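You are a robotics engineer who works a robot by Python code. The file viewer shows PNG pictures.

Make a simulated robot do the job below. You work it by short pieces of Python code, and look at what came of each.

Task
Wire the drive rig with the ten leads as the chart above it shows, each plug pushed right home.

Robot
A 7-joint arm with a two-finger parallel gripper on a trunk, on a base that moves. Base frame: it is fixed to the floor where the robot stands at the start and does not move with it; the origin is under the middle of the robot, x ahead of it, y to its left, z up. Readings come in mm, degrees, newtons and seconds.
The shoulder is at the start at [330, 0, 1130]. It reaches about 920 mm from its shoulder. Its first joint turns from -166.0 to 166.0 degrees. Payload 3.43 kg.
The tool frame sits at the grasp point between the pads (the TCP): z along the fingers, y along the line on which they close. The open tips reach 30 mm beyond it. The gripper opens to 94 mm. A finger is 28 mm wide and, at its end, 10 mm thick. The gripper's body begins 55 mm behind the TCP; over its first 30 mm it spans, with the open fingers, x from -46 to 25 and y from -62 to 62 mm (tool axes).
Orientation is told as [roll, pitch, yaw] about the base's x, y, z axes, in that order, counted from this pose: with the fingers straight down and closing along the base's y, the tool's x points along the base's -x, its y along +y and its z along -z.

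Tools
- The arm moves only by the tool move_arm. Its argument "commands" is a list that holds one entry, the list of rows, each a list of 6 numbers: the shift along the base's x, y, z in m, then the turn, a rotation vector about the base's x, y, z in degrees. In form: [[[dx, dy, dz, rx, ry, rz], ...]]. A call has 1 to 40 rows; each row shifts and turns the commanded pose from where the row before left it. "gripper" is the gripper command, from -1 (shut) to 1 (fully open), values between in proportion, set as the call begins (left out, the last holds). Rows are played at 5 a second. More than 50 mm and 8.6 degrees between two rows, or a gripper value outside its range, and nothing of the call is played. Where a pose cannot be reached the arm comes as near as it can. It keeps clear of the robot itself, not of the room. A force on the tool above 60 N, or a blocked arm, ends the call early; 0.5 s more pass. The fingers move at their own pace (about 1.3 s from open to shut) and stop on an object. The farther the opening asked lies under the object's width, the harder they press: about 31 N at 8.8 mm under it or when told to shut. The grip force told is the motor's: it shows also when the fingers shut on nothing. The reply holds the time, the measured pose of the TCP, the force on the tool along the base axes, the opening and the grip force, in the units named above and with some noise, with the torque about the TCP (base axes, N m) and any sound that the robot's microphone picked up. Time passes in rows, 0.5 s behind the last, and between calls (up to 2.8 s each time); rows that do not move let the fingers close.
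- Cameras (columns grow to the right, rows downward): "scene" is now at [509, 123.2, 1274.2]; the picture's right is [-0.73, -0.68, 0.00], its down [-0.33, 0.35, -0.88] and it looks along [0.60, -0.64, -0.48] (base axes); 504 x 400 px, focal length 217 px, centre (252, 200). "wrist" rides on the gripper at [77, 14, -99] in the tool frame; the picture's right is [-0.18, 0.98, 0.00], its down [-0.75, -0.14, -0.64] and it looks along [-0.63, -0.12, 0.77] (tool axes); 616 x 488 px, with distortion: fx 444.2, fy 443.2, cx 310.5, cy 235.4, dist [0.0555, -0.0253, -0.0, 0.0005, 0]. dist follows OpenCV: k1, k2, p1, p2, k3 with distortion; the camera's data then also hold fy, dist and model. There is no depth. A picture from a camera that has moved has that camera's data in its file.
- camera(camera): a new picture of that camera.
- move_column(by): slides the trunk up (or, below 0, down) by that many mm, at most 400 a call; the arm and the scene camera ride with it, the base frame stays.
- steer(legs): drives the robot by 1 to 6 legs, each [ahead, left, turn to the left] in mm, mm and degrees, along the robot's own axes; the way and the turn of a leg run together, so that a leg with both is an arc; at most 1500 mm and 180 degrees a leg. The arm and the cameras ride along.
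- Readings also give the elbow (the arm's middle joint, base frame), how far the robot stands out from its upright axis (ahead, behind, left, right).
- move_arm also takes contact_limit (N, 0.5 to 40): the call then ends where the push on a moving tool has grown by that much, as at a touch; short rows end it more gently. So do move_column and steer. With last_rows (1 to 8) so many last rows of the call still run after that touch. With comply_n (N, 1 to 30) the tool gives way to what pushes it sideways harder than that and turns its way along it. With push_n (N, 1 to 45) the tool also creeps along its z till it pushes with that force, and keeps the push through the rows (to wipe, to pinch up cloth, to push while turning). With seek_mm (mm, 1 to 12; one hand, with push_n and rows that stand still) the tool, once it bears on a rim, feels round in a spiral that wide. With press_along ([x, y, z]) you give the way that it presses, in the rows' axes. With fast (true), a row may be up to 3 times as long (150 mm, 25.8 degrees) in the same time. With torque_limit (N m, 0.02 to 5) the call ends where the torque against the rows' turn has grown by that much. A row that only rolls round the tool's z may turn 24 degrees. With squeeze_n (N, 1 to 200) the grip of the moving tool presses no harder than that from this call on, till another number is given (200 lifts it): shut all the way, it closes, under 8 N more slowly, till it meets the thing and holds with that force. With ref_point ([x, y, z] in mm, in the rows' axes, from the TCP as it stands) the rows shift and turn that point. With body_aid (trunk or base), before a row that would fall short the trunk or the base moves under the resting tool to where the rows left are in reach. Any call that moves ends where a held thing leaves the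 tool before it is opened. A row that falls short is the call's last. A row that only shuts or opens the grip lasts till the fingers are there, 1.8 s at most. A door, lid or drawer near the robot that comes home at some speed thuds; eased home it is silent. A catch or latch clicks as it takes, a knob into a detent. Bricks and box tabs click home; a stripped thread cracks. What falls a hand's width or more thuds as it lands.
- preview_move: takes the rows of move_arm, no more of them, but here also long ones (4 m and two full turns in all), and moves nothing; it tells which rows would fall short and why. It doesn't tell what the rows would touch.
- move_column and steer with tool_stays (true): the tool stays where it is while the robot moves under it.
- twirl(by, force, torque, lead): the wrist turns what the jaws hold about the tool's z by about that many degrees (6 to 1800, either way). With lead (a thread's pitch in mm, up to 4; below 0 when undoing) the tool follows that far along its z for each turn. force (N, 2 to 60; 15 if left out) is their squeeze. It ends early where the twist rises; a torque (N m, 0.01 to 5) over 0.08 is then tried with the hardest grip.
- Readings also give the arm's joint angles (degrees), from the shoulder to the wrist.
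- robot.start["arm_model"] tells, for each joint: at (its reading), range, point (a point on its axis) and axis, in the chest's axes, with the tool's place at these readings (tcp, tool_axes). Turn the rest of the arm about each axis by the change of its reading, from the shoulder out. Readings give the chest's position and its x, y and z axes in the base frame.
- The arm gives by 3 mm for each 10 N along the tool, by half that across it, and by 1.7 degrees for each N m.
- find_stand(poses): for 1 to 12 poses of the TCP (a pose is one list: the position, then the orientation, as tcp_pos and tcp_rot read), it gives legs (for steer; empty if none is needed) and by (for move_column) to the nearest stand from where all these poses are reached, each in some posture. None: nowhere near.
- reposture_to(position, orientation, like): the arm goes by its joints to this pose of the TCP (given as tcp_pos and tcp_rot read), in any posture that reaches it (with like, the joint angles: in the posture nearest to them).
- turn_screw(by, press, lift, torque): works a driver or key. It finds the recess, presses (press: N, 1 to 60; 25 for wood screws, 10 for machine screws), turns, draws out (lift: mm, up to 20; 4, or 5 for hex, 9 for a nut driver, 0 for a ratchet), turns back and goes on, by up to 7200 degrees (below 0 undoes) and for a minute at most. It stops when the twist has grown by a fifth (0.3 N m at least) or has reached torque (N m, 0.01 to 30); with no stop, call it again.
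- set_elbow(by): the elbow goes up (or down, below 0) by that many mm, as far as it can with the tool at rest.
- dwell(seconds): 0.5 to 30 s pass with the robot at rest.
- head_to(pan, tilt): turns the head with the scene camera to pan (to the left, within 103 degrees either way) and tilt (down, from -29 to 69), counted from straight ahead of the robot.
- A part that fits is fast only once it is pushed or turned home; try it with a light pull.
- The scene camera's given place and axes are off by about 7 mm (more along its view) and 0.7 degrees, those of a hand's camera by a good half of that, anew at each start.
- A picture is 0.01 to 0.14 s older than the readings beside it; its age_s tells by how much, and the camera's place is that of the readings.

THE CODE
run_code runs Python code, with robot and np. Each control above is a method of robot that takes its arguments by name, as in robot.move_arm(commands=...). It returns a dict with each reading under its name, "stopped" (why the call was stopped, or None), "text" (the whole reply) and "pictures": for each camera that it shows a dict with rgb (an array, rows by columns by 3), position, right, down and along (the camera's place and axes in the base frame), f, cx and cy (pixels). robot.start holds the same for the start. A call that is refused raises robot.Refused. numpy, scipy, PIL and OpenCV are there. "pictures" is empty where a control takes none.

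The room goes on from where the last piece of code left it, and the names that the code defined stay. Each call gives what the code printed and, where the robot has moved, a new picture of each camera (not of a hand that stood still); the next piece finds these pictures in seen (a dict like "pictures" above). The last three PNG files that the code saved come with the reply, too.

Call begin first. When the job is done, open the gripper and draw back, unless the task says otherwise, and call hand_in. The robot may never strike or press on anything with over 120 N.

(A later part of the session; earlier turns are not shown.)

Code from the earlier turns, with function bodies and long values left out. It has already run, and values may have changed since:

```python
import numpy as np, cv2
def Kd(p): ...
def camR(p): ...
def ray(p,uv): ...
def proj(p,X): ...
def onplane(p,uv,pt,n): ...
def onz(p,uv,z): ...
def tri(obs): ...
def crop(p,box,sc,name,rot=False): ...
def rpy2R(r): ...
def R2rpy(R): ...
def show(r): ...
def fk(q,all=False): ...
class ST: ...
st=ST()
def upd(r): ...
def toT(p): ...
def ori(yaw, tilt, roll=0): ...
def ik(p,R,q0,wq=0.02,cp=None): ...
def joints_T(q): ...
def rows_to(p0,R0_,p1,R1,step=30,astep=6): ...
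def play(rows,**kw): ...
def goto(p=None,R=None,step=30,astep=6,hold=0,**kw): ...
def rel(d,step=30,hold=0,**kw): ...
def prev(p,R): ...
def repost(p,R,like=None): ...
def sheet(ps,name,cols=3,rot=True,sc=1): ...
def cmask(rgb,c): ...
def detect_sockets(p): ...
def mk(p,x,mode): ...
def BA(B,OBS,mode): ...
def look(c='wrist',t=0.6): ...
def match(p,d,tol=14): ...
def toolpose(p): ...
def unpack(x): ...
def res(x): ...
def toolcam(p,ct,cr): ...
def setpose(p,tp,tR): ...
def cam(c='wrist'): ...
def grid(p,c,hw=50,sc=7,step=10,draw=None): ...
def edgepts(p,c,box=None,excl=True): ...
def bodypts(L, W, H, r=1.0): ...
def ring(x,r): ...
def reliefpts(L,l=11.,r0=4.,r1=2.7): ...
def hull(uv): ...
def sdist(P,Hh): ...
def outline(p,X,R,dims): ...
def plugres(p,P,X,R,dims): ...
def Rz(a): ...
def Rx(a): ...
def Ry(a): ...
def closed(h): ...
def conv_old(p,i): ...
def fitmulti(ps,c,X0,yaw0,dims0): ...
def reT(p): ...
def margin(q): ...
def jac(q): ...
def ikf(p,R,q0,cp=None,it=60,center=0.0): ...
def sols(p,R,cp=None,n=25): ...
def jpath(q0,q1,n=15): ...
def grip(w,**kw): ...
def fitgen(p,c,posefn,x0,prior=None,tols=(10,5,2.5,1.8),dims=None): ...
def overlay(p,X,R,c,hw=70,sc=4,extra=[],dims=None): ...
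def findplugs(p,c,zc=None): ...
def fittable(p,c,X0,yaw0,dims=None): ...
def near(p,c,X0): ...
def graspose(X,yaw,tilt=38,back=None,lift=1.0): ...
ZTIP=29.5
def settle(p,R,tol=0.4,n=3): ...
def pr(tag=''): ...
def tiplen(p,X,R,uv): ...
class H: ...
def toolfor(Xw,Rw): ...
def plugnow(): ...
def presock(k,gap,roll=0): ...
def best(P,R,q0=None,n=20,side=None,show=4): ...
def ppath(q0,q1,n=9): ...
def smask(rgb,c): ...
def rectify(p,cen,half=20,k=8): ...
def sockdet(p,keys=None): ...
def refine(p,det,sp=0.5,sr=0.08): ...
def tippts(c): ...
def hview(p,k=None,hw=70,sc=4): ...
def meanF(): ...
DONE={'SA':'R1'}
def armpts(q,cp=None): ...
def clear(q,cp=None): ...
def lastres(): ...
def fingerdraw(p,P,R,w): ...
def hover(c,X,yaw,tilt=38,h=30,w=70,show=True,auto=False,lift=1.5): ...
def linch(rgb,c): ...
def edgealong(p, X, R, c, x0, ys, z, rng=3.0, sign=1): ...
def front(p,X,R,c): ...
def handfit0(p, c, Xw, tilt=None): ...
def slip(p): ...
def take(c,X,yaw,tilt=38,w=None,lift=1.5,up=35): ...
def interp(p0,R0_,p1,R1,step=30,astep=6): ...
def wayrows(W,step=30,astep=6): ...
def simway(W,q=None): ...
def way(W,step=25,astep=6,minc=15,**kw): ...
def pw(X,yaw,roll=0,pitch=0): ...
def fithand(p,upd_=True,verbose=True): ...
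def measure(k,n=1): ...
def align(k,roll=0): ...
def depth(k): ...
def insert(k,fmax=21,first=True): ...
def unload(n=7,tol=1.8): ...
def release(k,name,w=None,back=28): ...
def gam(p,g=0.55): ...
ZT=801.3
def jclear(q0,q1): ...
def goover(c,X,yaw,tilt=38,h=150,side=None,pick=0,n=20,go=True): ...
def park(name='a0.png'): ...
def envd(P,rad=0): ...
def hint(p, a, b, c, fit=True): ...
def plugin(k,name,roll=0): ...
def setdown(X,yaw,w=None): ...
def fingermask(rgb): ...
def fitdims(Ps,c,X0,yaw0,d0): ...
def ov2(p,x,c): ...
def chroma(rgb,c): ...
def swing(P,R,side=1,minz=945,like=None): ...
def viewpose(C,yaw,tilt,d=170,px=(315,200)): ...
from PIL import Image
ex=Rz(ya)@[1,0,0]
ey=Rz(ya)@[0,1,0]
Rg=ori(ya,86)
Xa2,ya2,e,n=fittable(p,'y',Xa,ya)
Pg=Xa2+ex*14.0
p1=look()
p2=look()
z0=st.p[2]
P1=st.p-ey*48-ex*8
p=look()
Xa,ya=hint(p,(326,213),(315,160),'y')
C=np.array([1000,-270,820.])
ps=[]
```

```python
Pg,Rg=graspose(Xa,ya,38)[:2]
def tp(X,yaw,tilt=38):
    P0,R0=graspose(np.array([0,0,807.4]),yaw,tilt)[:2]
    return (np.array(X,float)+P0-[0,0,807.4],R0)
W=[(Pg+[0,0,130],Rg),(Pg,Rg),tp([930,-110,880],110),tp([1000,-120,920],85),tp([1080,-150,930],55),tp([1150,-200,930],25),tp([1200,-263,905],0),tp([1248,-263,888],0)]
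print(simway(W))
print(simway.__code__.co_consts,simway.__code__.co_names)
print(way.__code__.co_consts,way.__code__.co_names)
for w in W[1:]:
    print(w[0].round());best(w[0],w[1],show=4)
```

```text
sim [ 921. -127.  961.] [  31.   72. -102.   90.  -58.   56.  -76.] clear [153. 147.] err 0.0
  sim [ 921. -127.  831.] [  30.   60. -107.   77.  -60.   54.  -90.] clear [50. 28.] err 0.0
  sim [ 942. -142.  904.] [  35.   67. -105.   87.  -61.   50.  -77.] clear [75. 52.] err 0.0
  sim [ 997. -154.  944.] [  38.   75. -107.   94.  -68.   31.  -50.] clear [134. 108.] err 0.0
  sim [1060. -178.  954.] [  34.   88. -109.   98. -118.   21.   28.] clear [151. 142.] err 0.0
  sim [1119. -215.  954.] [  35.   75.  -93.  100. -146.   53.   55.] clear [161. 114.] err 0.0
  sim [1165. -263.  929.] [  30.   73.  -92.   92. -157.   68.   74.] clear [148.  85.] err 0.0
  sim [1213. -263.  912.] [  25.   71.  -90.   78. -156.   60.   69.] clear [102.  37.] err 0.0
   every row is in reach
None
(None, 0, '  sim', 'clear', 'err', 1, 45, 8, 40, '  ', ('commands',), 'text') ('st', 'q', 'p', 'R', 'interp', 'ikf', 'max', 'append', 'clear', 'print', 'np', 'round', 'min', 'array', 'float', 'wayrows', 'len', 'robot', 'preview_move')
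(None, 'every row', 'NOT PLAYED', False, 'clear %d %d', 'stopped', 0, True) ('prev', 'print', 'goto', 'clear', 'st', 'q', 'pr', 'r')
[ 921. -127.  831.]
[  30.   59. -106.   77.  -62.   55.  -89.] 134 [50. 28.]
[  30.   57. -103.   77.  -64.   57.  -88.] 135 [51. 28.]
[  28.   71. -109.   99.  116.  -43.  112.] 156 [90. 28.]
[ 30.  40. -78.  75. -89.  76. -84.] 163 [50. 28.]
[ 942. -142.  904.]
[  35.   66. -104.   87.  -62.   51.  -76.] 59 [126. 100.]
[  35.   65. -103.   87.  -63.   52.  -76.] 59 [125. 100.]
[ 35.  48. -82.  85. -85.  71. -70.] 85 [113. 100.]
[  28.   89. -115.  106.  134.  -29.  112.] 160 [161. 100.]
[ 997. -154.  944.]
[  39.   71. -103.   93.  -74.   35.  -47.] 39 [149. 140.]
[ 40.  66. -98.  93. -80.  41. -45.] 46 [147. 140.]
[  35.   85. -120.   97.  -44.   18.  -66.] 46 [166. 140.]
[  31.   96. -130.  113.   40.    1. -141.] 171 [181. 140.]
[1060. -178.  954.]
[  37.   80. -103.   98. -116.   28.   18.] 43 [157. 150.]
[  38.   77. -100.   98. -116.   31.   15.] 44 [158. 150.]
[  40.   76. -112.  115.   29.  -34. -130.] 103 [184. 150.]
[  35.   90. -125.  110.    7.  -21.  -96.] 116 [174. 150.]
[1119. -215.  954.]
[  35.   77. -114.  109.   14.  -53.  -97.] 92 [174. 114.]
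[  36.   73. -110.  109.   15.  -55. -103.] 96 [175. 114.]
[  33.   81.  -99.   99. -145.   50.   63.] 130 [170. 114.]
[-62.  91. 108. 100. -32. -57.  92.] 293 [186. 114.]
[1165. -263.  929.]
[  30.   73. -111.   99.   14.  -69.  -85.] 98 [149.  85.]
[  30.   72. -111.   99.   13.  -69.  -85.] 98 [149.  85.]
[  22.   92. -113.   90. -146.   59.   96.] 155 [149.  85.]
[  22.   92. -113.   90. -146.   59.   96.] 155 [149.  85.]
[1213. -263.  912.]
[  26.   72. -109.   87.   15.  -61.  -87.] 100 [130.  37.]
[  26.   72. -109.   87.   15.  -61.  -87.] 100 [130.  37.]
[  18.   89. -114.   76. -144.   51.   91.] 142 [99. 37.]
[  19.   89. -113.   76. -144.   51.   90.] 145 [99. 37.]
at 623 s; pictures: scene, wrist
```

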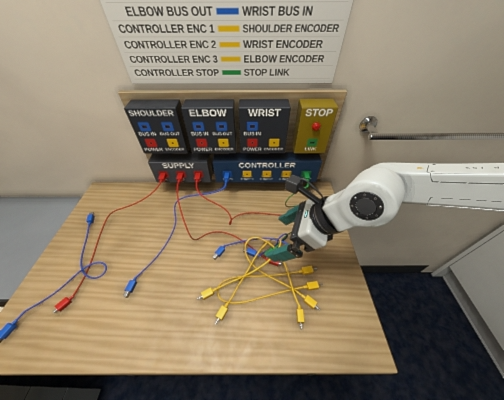

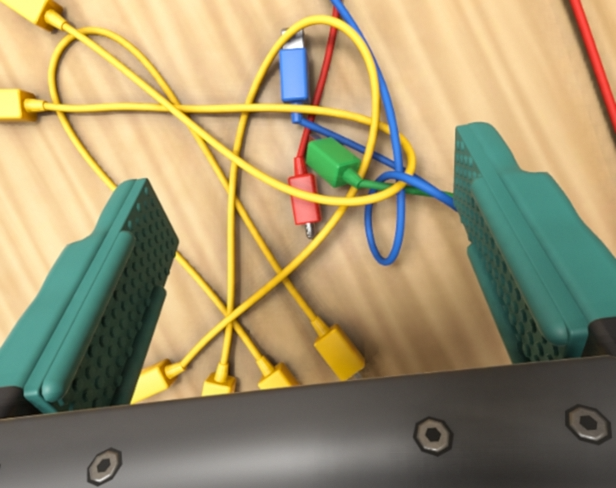

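```python
way([(st.p+[0,0,50],st.R),(Pg+[0,0,130],Rg)],hold=0)
r_=hover('y',Xa,ya,38,h=35,w=55);print(H.last)
```

```text
clear 176 181 p [ 997.8 -291.1  980. ] F [-0.6  0.1 -1.8] M [-0.04 -0.    0.02] w 94.2 gf 0.0 q [  49.   95. -111.  106.  -76.   34.  -23.] el [ 805. -674. 1256.] t 624.2 
clear 154 157 p [ 920.2 -126.5  961.8] F [ 0.5 -0.3  0.6] M [-0.02 -0.02  0.02] w 94.2 gf 0.0 q [  32.   71. -101.   90.  -58.   56.  -76.] el [ 854. -569. 1111.] t 626.6 
plug [905.3 -97.  807.4] 118.0 0.47 250
({'position': array([ 947.48, -137.83,  983.64]), 'right': array([ 0.92,  0.36, -0.14]), 'down': array([ 0.33, -0.92, -0.2 ]), 'along': array([-0.2 ,  0.13, -0.97]), 'f': 444.2, 'cx': 310.5, 'cy': 235.4, 'fy': 443.2, 'dist': array([ 0.06, -0.03, -0.  ,  0.  ,  0.  ]), 'model': 'radial', 'age_s': 0.022, 'rgb': array([[[ 45,  52,  63],
        [ 44,  49,  61],
        [ 40,  44,  56],
        ...,
        [237, 202, 149],
        [238, 203, 150],
        [238, 203, 150]],

       [[ 44,  50,  62],
        [ 43,  48,  60],
        [ 40,  44,  56],
        ...,
        [237, 202, 149],
        [238, 202, 150],
        [238, 202, 149]],

       [[ 42,  48,  61],
        [ 42,  46,  59],
        [ 38,  42,  55],
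        ...,
        [238, 202, 150],
        [238, 203, 150],
        [238, 203, 151]],

       ...,

       [[ 90,  89,  86],
        [ 90,  88,  86],
        [ 91,  89,  87],
        ...,
        [ 65,  63,  60],
        [ 65,  63,  60],
        [ 65,  63,  61]],

       [[ 91,  89,  86],
        [ 91,  89,  87],
        [ 89,  87,  85],
        ...,
        [ 66,  64,  62],
        [ 65,  63,  61],
        [ 65,  64,  61]],

       [[ 91,  89,  86],
        [ 90,  88,  85],
        [ 91,  89,  86],
        ...,
        [ 64,  62,  60],
        [ 65,  63,  60],
        [ 64,  63,  60]]], shape=(488, 616, 3), dtype=uint8), 'tp': array([ 922.58, -126.44,  864.99]), 'tR': array([[-0.29,  0.88, -0.37],
       [ 0.54,  0.47,  0.7 ],
       [ 0.79, -0.  , -0.61]]), 'w': 55.0, 'rp': array([ 922.39, -126.3 ,  865.1 ]), 'rR': array([[-0.29,  0.88, -0.37],
       [ 0.54,  0.47,  0.7 ],
       [ 0.79, -0.  , -0.61]])}, array([905.26, -97.03, 807.4 ]), np.float64(117.97930688561092))
at 629 s; pictures: scene, wrist, a0.png
```

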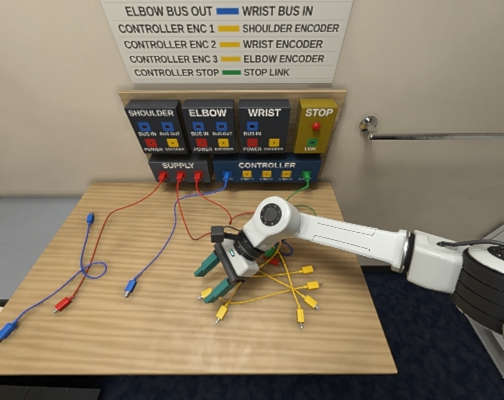

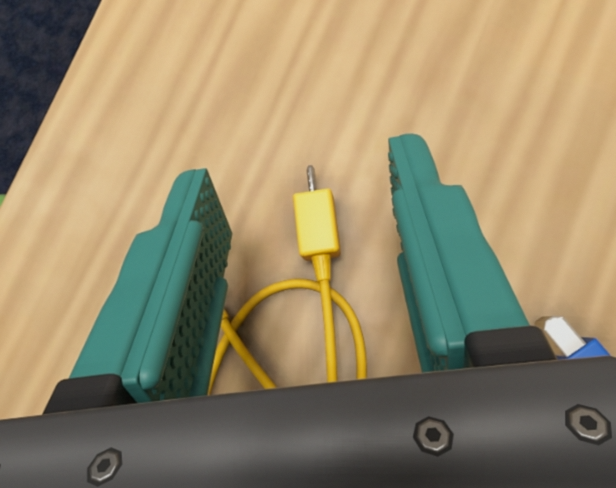

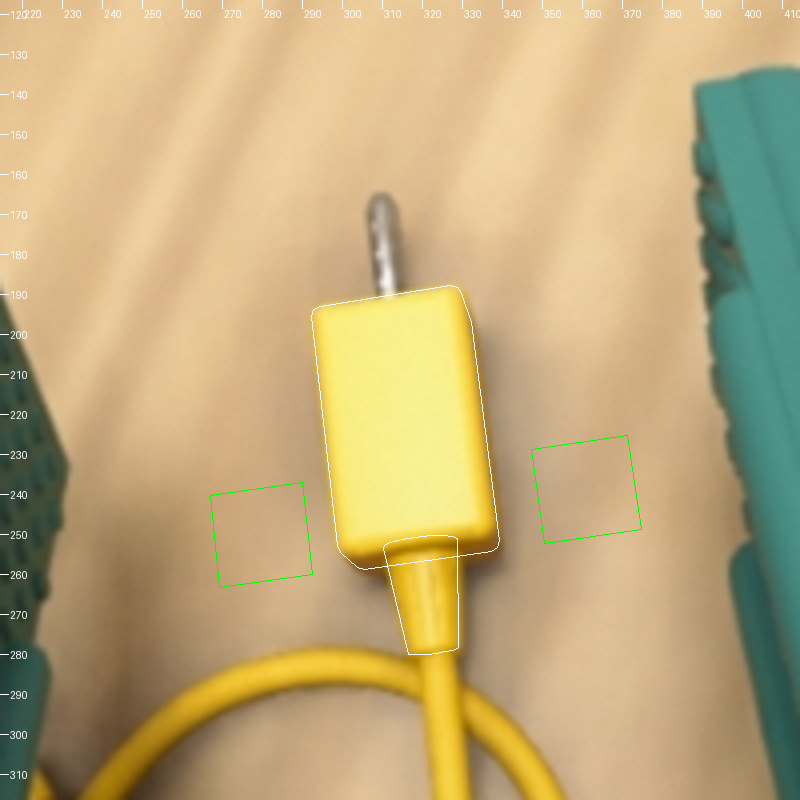

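```python
_,X,yaw=H.last
r_=take('y',X,yaw,38);print(H.X.round(1))
```

```text
plug [904.9 -96.1 807.4] 117.9 0.52 213
down p [ 919.8 -125.7  830.6] F [-1.3 -1.2  0.6] M [ 0.04 -0.02 -0.01] w 24.1 gf 0.1 q [  30.   59. -106.   77.  -61.   55.  -89.] el [ 823. -542. 1040.] t 633.3 
shut p [ 920.4 -126.6  832.4] F [-0.4  0.6  0.3] M [-0.    0.01  0.03] w 15.2 gf 31.4 q [  30.   60. -106.   77.  -61.   55.  -89.] el [ 828. -544. 1039.] t 635.3 
in hand [ 1.22 -0.35 42.13] edge 80
slip -0.05 [ 1.2 -0.4 42.1]
at 637 s; pictures: scene, wrist, a0.png
```

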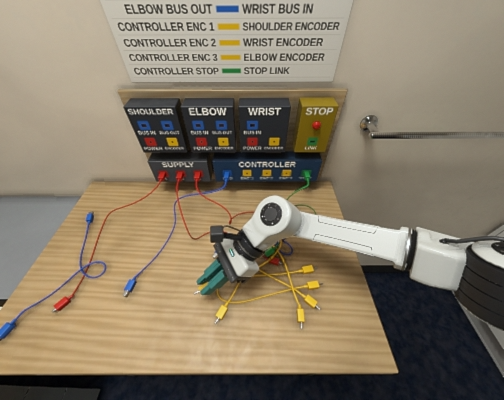

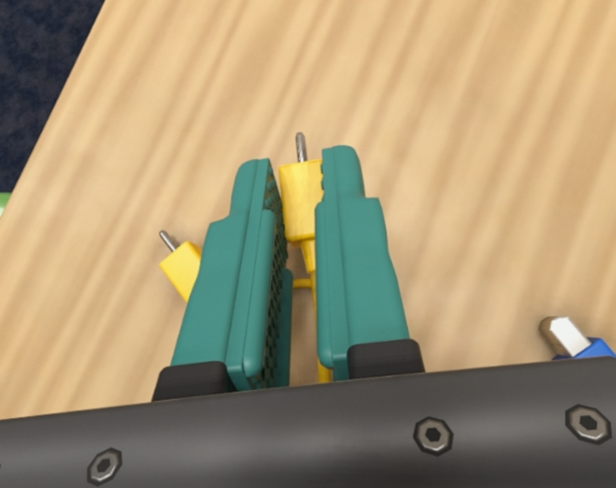

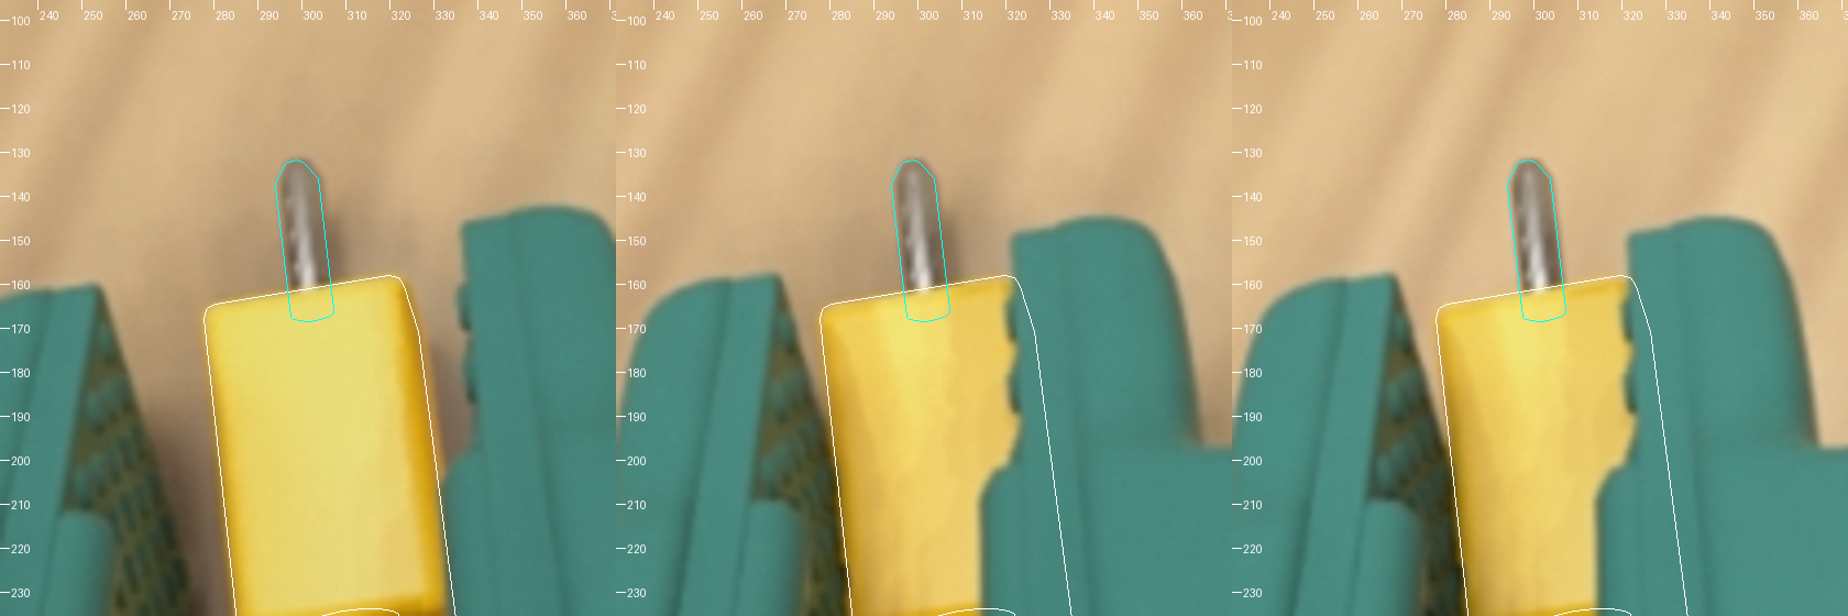

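```python
s0=look('scene')
way([pw([930,-115,890],112),pw([1000,-130,935],92)],step=20,hold=0)
s1=look('scene')
for pt in (-30,30):
    print(pt,pw([1050,-150,960],75,0,pt)[1][:,2].round(2))
simway([pw([1030,-140,960],85,0,-30),pw([1080,-160,960],55,0,-30),pw([1130,-200,950],30,0,-10),pw([1190,-263,915],0)])
```

```text
clear 139 113 p [ 943.3 -145.7  915.9] F [-0.   0.4 -0.3] M [ 0.02 -0.    0.02] w 15.2 gf 31.5 q [  34.   68. -104.   87.  -60.   54.  -78.] el [ 838. -577. 1084.] t 638.8 
clear 129 155 p [1002.9 -163.2  957.3] F [-0.4 -0.4 -0.1] M [-0.01 -0.03 -0.01] w 15.2 gf 31.3 q [  38.   74. -102.   91.  -63.   41.  -60.] el [ 836. -607. 1118.] t 640.0 
-30 [ 0.26  0.96 -0.14]
30 [ 0.1   0.36 -0.93]
  sim [1027. -182.  965.] [ 47.  47. -91.  86. -51.  44. -87.] clear [ 88. 126.] err 0.0
  sim [1056. -194.  965.] [  53.   53. -105.   98.  -67.    3.  -62.] clear [ 84. 126.] err 0.0
  sim [1098. -219.  969.] [  32.   95. -133.  111.  -12.  -44.  -58.] clear [101. 130.] err 0.0
  sim [1156. -263.  940.] [  22.   97. -133.  104.   22.  -59.  -57.] clear [161.  94.] err 0.0
   every row is in reach
at 641 s; pictures: scene, wrist
```

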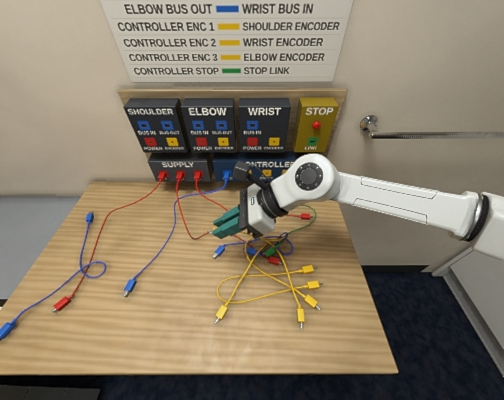

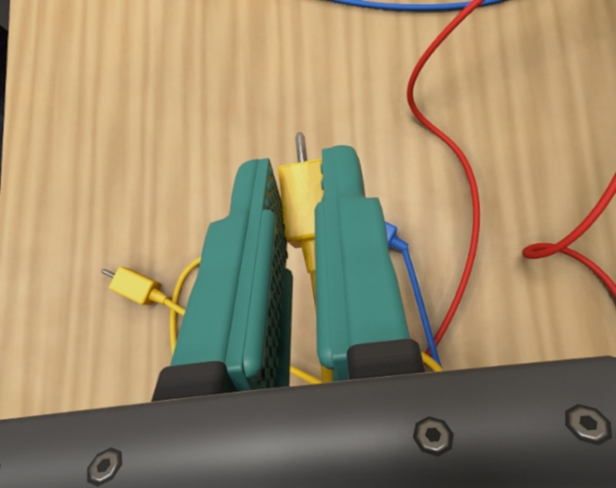

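```python
way([pw([1030,-150,965],85,0,-28),pw([1080,-165,965],55,0,-28)],step=20,astep=4)
s1=look('scene')
way([pw([1130,-200,950],30,0,-10),pw([1190,-263,915],0)],step=20,astep=4)
s2=look('scene')
sheet([s1['rgb'][130:370,170:400],s2['rgb'][130:370,170:400]],'/tmp/a.png',cols=2,rot=False,sc=3)
```

```text
clear 101 135 p [1028.2 -192.5  970.9] F [-0.5  0.4 -0.5] M [-0.01  0.01  0.02] w 15.2 gf 31.3 q [ 48.  50. -92.  87. -52.  44. -84.] el [ 752. -603.  992.] t 642.5 
clear 98 134 p [1057.8 -197.7  972.6] F [ 0.2 -0.   0.3] M [-0.   -0.02 -0.01] w 15.2 gf 31.3 q [  51.   60. -108.   99.  -65.   -2.  -58.] el [ 761. -638. 1038.] t 644.6 
clear 162 150 p [1099.2 -219.3  971.6] F [ 0.   0.  -0.9] M [ 0.   -0.01  0.  ] w 15.2 gf 30.9 q [  31.   97. -134.  111.  -12.  -44.  -56.] el [ 867. -584. 1249.] t 647.2 
clear 163 95 p [1154.7 -263.4  938.7] F [-0.3  0.5  0.4] M [-0.02 -0.01  0.  ] w 15.2 gf 31.0 q [  24.   92. -129.  104.   20.  -62.  -62.] el [ 886. -539. 1228.] t 649.3
at 650 s; pictures: scene, wrist, a.png
```

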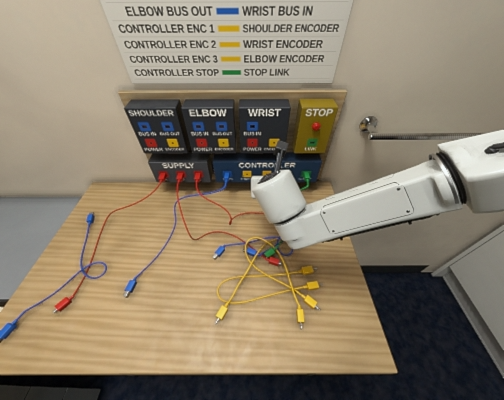

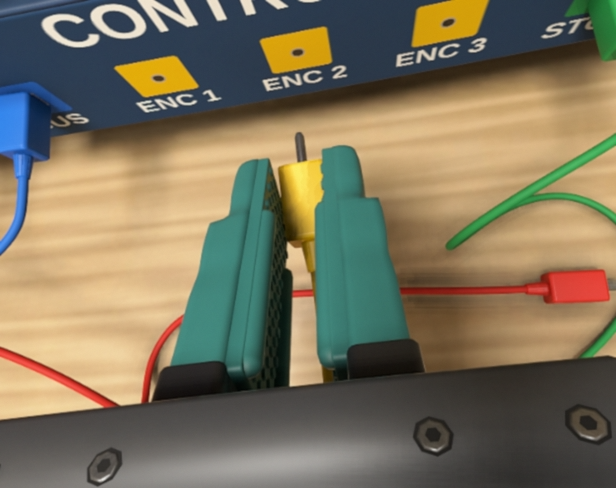

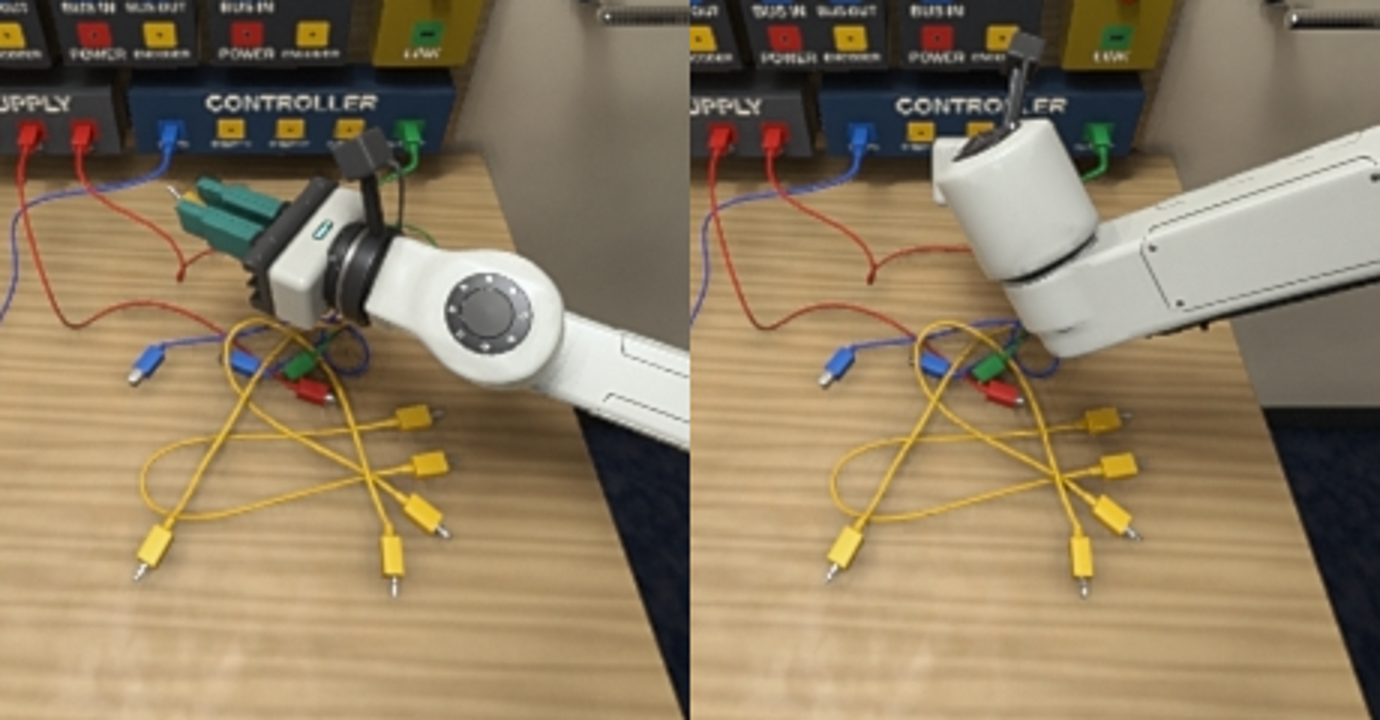

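```python
ok=plugin('E2','Y1');print(ok,DONE)
```

```text
clear 138 56 p [1192.8 -263.9  915.1] F [ 0.   0.  -0.7] M [ 0.01  0.01 -0.02] w 15.2 gf 31.3 q [  23.   88. -127.   94.   21.  -57.  -66.] el [ 890. -532. 1193.] t 651.0 
slip 0.05 seen {'E1': [-0.8, 0.3], 'E2': [-0.7, 0.1], 'E3': [-0.5, 0.2]} corr [-0.18  0.6   0.1 ] tip-sock [-10.35   0.16   0.77] ypr [ 0.1  0.  -0.1]
slip 0.1 seen {'E1': [-0.1, -0.3], 'E2': [-0.2, -0.3], 'E3': [-0.3, -0.1]} corr [0.08 0.22 0.06] tip-sock [-5.81  0.37 -0.77] ypr [ 0.1 -0.   0.4]
slip 0.15 seen {'E1': [0.2, -0.9], 'E2': [-0.2, -0.9], 'E3': [-0.7, -0.9]} corr [ 0.47  0.34 -0.11] tip-sock [-2.85  0.32 -0.12] ypr [ 0.1  0.  -0.1]
clear [138.  50.] [ 0.04 -0.06 -0.4 ]
aligned True
   [ 0.  -0.9 -1.2] [-0.2 -0.1 -0.2]  
   [-0.8  0.8 -1.2] [-0.4 -0.1  0.4]  
   [ 2.5  0.4 -1.1] [-1.   1.2  1.1]  
   [2.8 1.1 0.4] [-2.1  1.   1.8]  
   [ 2.9 -0.   1.1] [-3.4  0.9  0.4]  
   [ 4.5 -0.1  0.4] [-2.9  1.7  1.2]  
   [ 6.2 -0.4  0.6] [-3.9  1.3 -0.2]  
   [7.9 0.8 0.2] [-6.2  0.4  1.9]  
   [8.4 0.8 0.2] [-7.7  0.2  2.5]  
   [9.1 0.5 1. ] [-10.4  -0.6   1. ]  
   [9.6 1.  1. ] [-12.3  -1.1   1.4]  
   [11.4  1.6  1.3] [-10.   -1.1   0.4] snap 
   [13.4  0.7  0.4] [-10.3  -1.4   0.6]  
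   [13.3  0.7  0.5] [-13.8  -1.5   0.9]  
   [13.4  0.8  0.4] [-18.4  -2.6   0.7]  
home
unloaded [-1.5  0.3  0.2]
slip 2.35 seen {'E1': [0.0, -0.8], 'E3': [0.1, -0.6]} corr [-0.    0.    0.68] tip-sock [13.29  0.05  0.54] ypr [ 0.  -0.  -0.1]
body front to plate 0.79
 p [1197.6 -263.6  935.4] F [ 0.2  0.1 -0.2] M [-0.03  0.01 -0.01] w 27.0 gf 0.1 q [  23.   90. -126.   95.   23.  -58.  -68.] el [ 886. -534. 1210.] t 676.7 
True {'SA': 'R1', 'CB': 'B1', 'SC': 'R3', 'SB': 'R2', 'CS': 'G', 'E2': 'Y1'}
at 677 s; pictures: scene, wrist, a0.png, a1.png
```

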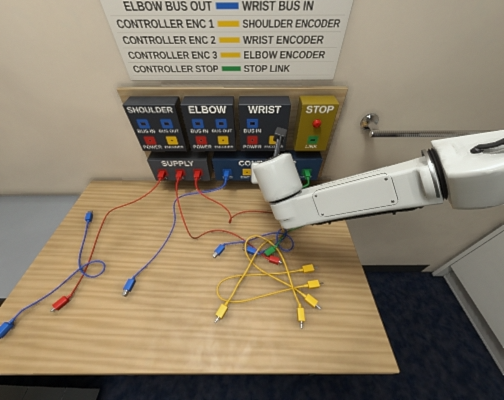

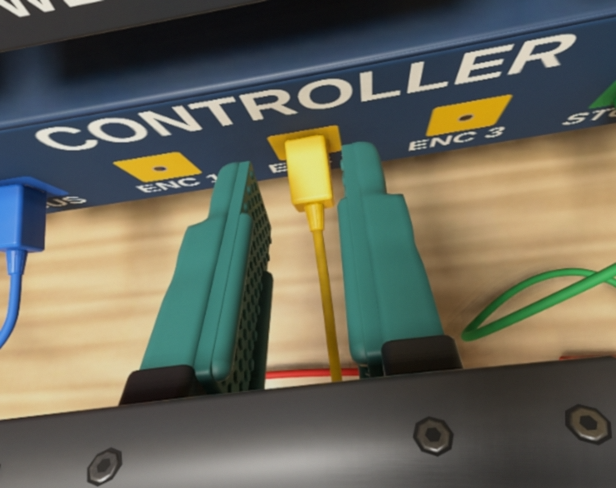

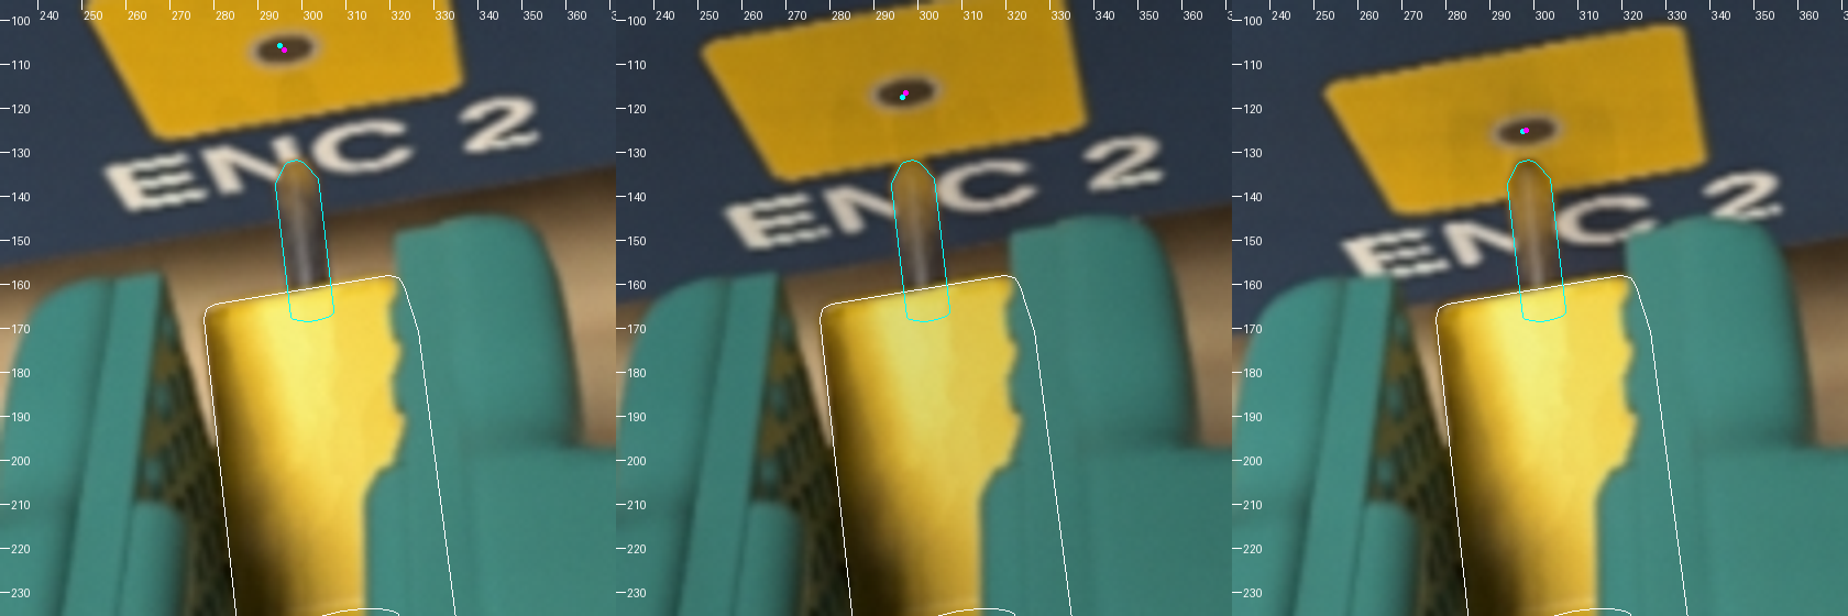

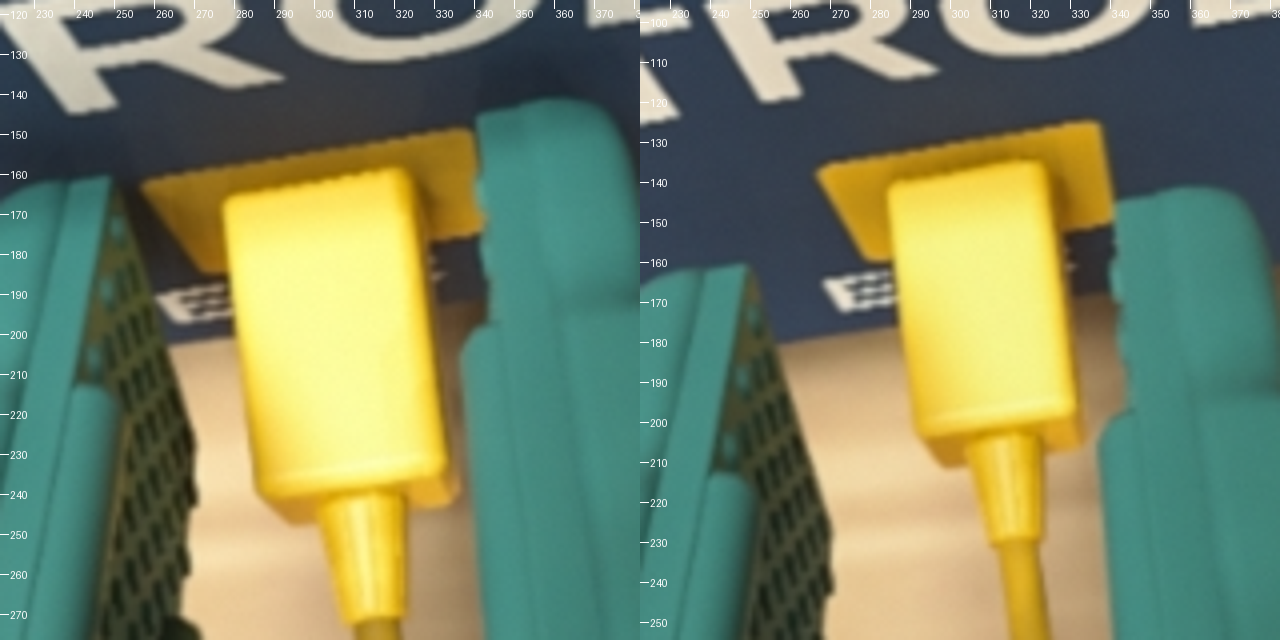

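```python
way([(st.p+[-40,0,60],st.R)],gripper=1)
ps=[]
for C,yaw,tilt,d in [([1040,-285,830.],0,55,250),([1030,-290,830.],-50,45,230),([900,-340,807.],-90,60,270)]:
    P,R=viewpose(np.array(C),yaw,tilt,d,px=(315,190));print(P.round())
    way([(np.array([(st.p[0]+P[0])/2,(st.p[1]+P[1])/2,max(P[2],980)]),st.R),(P,R)],hold=1)
    ps.append(look())
Image.fromarray(ps[0]['rgb']).resize((1232,976),Image.BICUBIC).save('/tmp/a.png')
Image.fromarray(ps[1]['rgb']).resize((1232,976),Image.BICUBIC).save('/tmp/b.png')
```

```text
clear 185 91 p [1159.  -263.4  995. ] F [-0.3 -0.1  0.6] M [ 0.05 -0.02  0.01] w 93.8 gf 0.1 q [  27.   96. -123.  108.   25.  -64.  -67.] el [ 882. -555. 1255.] t 678.0 
[1022. -291.  959.]
clear 203 153 p [1089.4 -277.   981.4] F [-1.   0.8 -0.3] M [ 0.01 -0.01  0.  ] w 93.8 gf 0.0 q [  32.   94. -125.  121.   19.  -73.  -62.] el [ 870. -583. 1243.] t 678.9 
clear 237 172 p [1021.  -291.4  960.9] F [-0.1 -0.6 -0.7] M [-0.02 -0.02  0.02] w 93.8 gf 0.1 q [  35.   98. -123.  130.   37.  -70.  -66.] el [ 858. -602. 1269.] t 680.0 
[1003. -265.  935.]
clear 255 187 p [1010.9 -277.7  978.6] F [0.  0.2 0.6] M [-0.01 -0.03  0.03] w 93.8 gf 0.0 q [  33.   99. -121.  132.   40.  -73.  -65.] el [ 866. -589. 1278.] t 681.1 
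clear 211 138 p [1004.  -263.9  934.9] F [-0.7  0.6  0.5] M [0.01 0.03 0.02] w 93.8 gf 0.1 q [  12.   91. -122.  115.   60. -103.  -20.] el [ 902. -455. 1230.] t 683.5 
[ 892. -335.  957.]
clear 266 184 p [ 949.1 -298.8  978.8] F [-0.9 -0.   0. ] M [-0.02  0.02  0.05] w 93.8 gf 0.1 q [  16.  102. -122.  132.   68. -103.  -11.] el [ 900. -480. 1294.] t 685.4 
clear 285 180 p [ 891.4 -335.1  957.1] F [ 0.  -0.4  0. ] M [-0.01 -0.    0.01] w 93.8 gf 0.1 q [  26.  100. -113.  133.   90.  -95.   16.] el [ 882. -544. 1279.] t 687.7
at 688 s; pictures: scene, wrist, a.png, b.png
```

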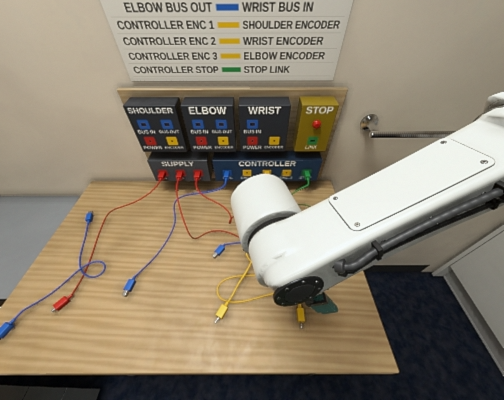

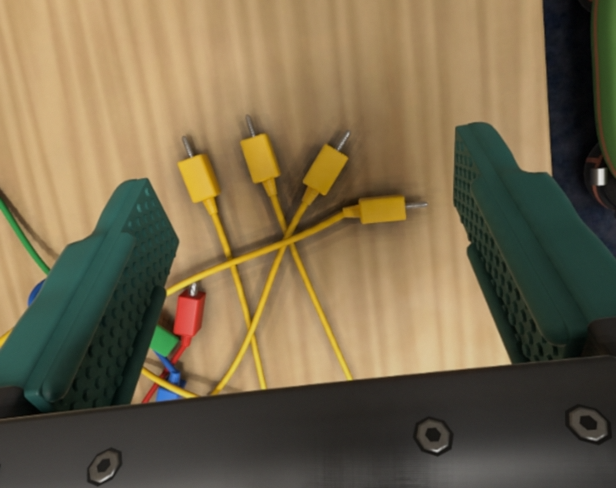

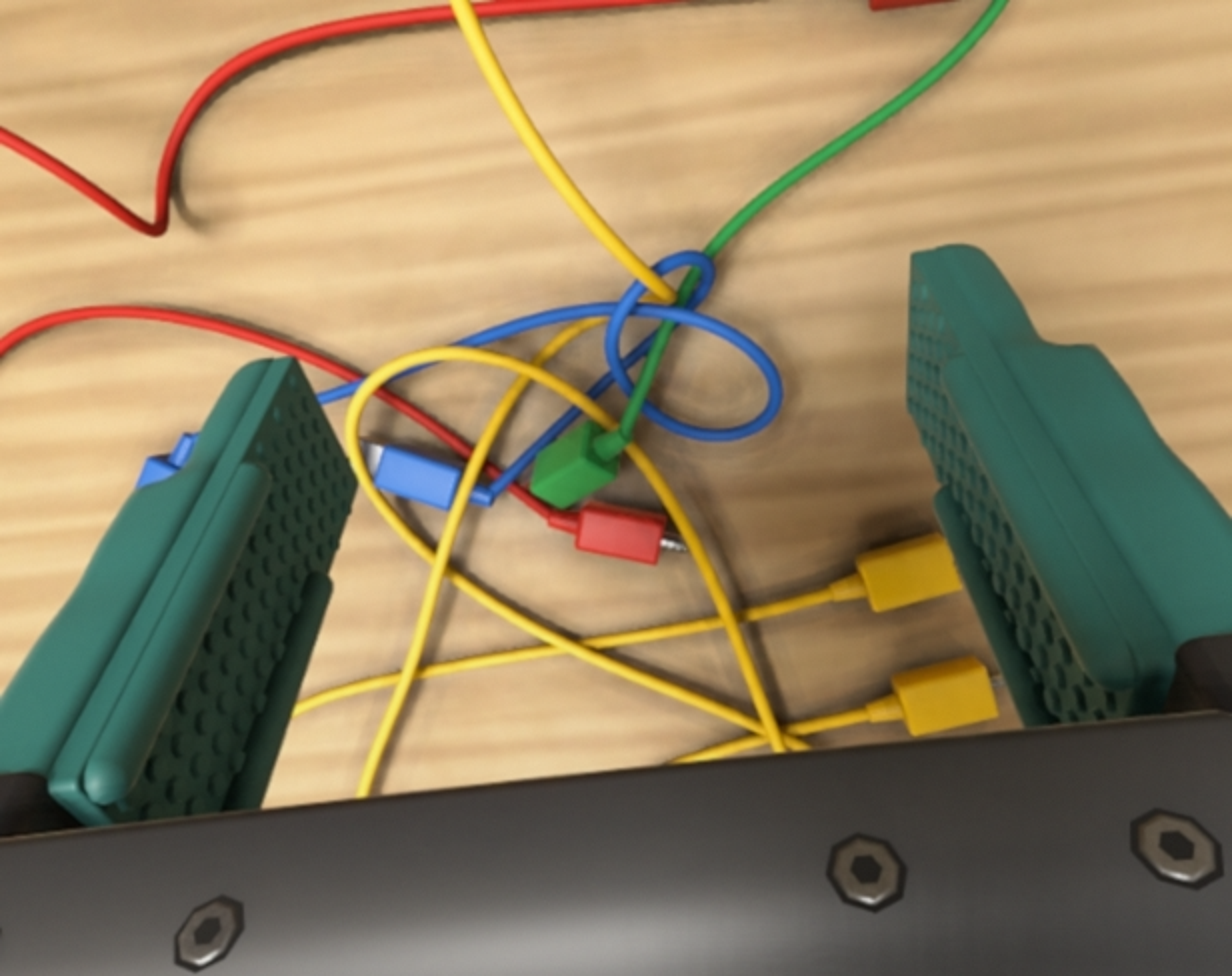

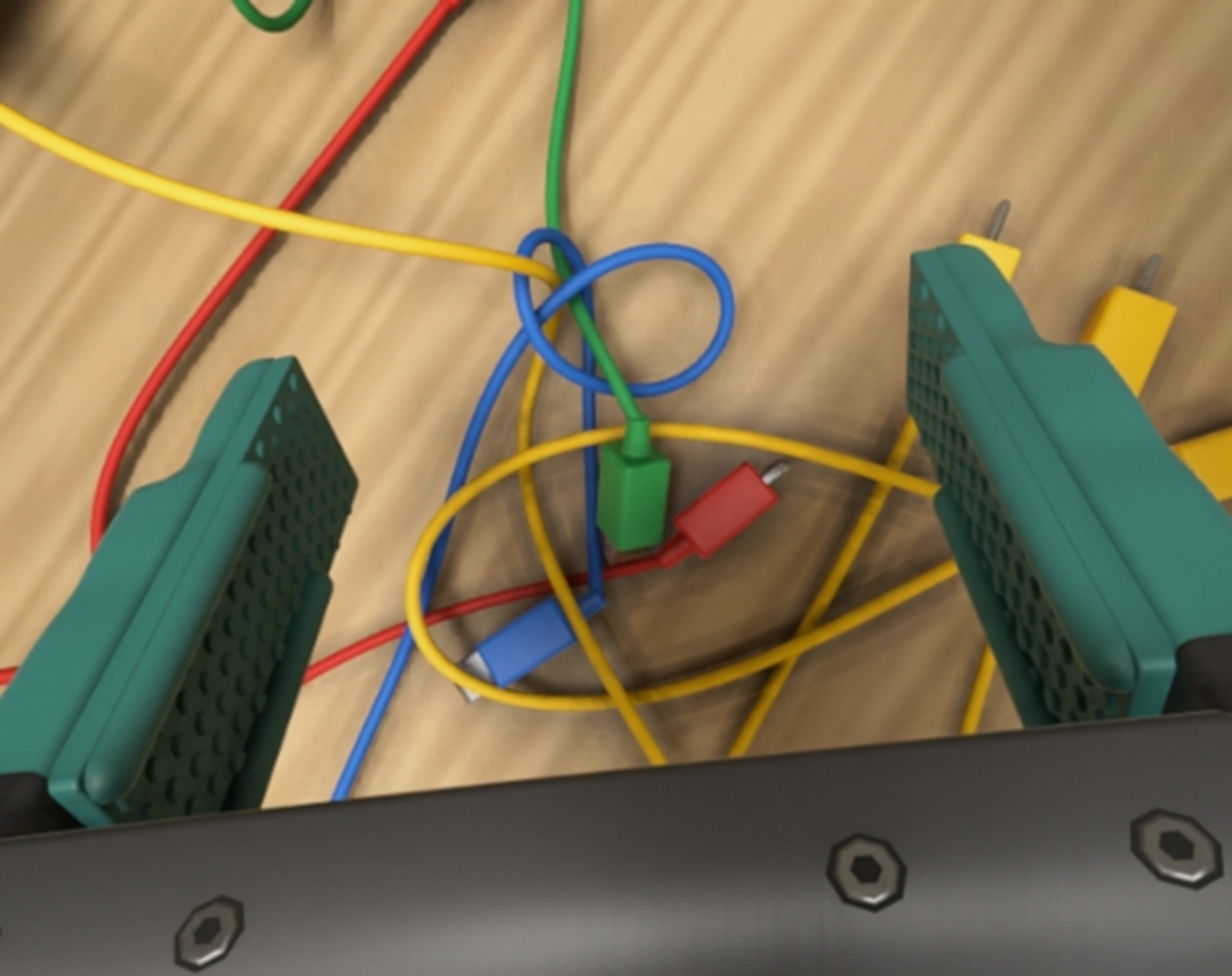

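```python
A=Image.fromarray(ps[0]['rgb'][110:250,270:410]).resize((840,840),Image.LANCZOS)
B=Image.fromarray(ps[1]['rgb'][100:240,240:380]).resize((840,840),Image.LANCZOS)
Image.fromarray(np.hstack([np.array(A),np.array(B)])).save('/tmp/a.png')
pD=ps[2];pT=ps[:2]
crop(pD,(160,100,440,260),5,'/tmp/b.png')
```

```text
at 688 s; pictures: a.png, b.png
```

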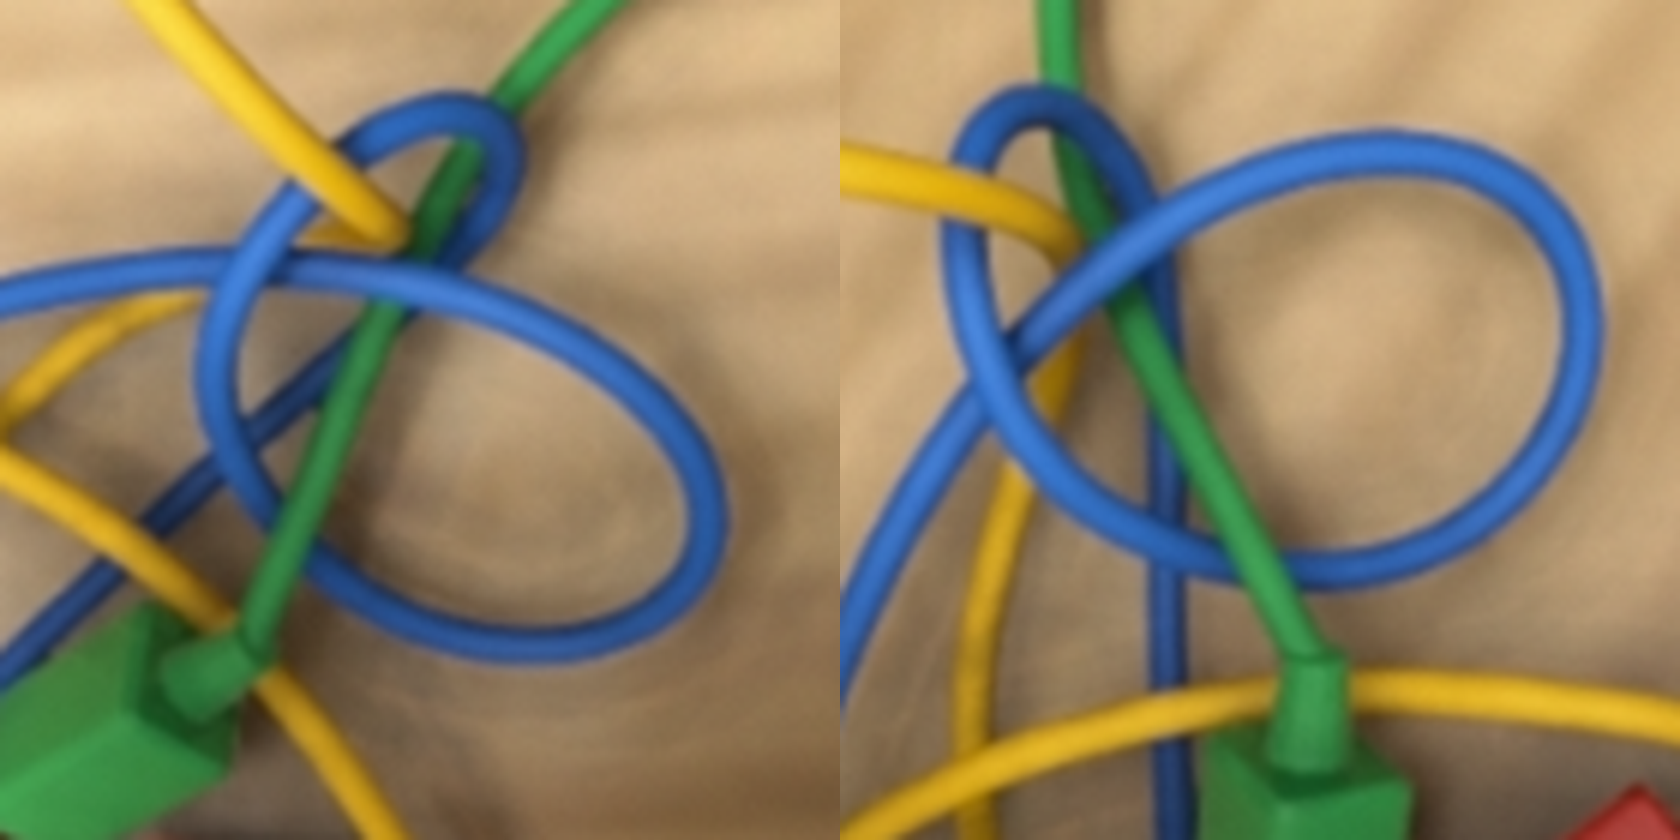

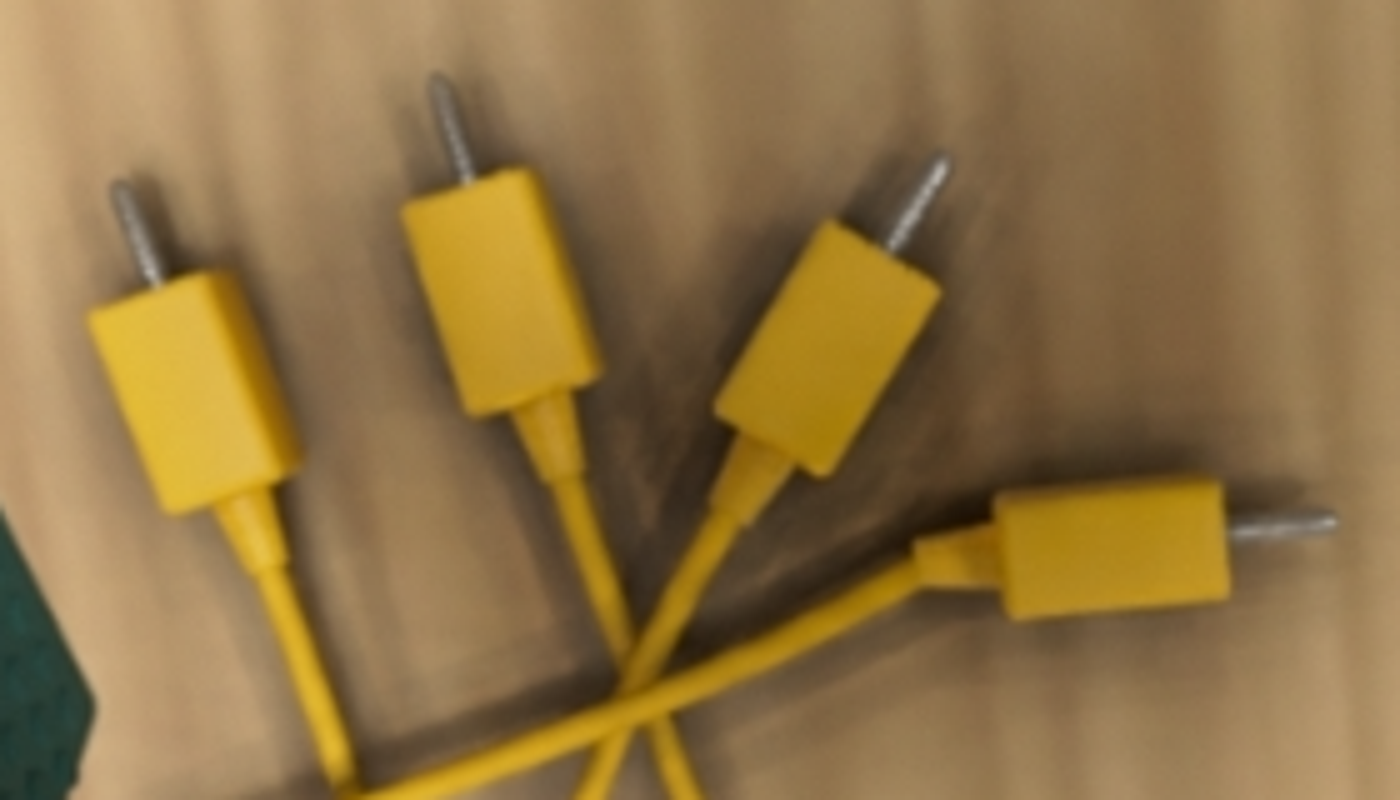

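```python
ps=[]
for C,yaw,tilt,d in [([1140,-250,820.],-70,55,300),([1130,-200,820.],-20,55,290)]:
    P,R=viewpose(np.array(C),yaw,tilt,d,px=(315,190));print(P.round())
    way([(np.array([(st.p[0]+P[0])/2,(st.p[1]+P[1])/2,max(P[2],1000)]),st.R),(P,R)],hold=1)
    ps.append(look())
Image.fromarray(ps[0]['rgb']).resize((1232,976),Image.BICUBIC).save('/tmp/a.png')
Image.fromarray(ps[1]['rgb']).resize((1232,976),Image.BICUBIC).save('/tmp/b.png')
```

```text
[1124. -236.  999.]
clear 188 178 p [1008.2 -285.2 1002.2] F [-0.3  0.8  0.3] M [-0.01  0.03  0.  ] w 93.8 gf 0.0 q [  17.  101. -108.  107.   94.  -99.   -2.] el [ 892. -490. 1289.] t 689.9 
clear 100 69 p [1125.7 -238.4  996.8] F [-0.4 -0.6  0.4] M [-0.01 -0.   -0.02] w 93.8 gf 0.1 q [   4.   97. -115.   81.   82.  -96.  -33.] el [ 905. -404. 1267.] t 691.9 
[1109. -202.  989.]
clear 110 77 p [1117.1 -218.9  998.6] F [ 0.2 -0.  -0.8] M [-0.01 -0.    0.02] w 93.8 gf 0.0 q [   2.   97. -114.   81.   83.  -97.  -31.] el [ 903. -390. 1267.] t 693.1 
clear 184 101 p [1109.  -201.5  989.9] F [0.2 0.3 0.3] M [ 0.   -0.01  0.01] w 93.8 gf 0.1 q [  13.  101. -118.  105.   60.  -75.  -58.] el [ 899. -466. 1289.] t 695.4
at 696 s; pictures: scene, wrist, a.png, b.png
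```

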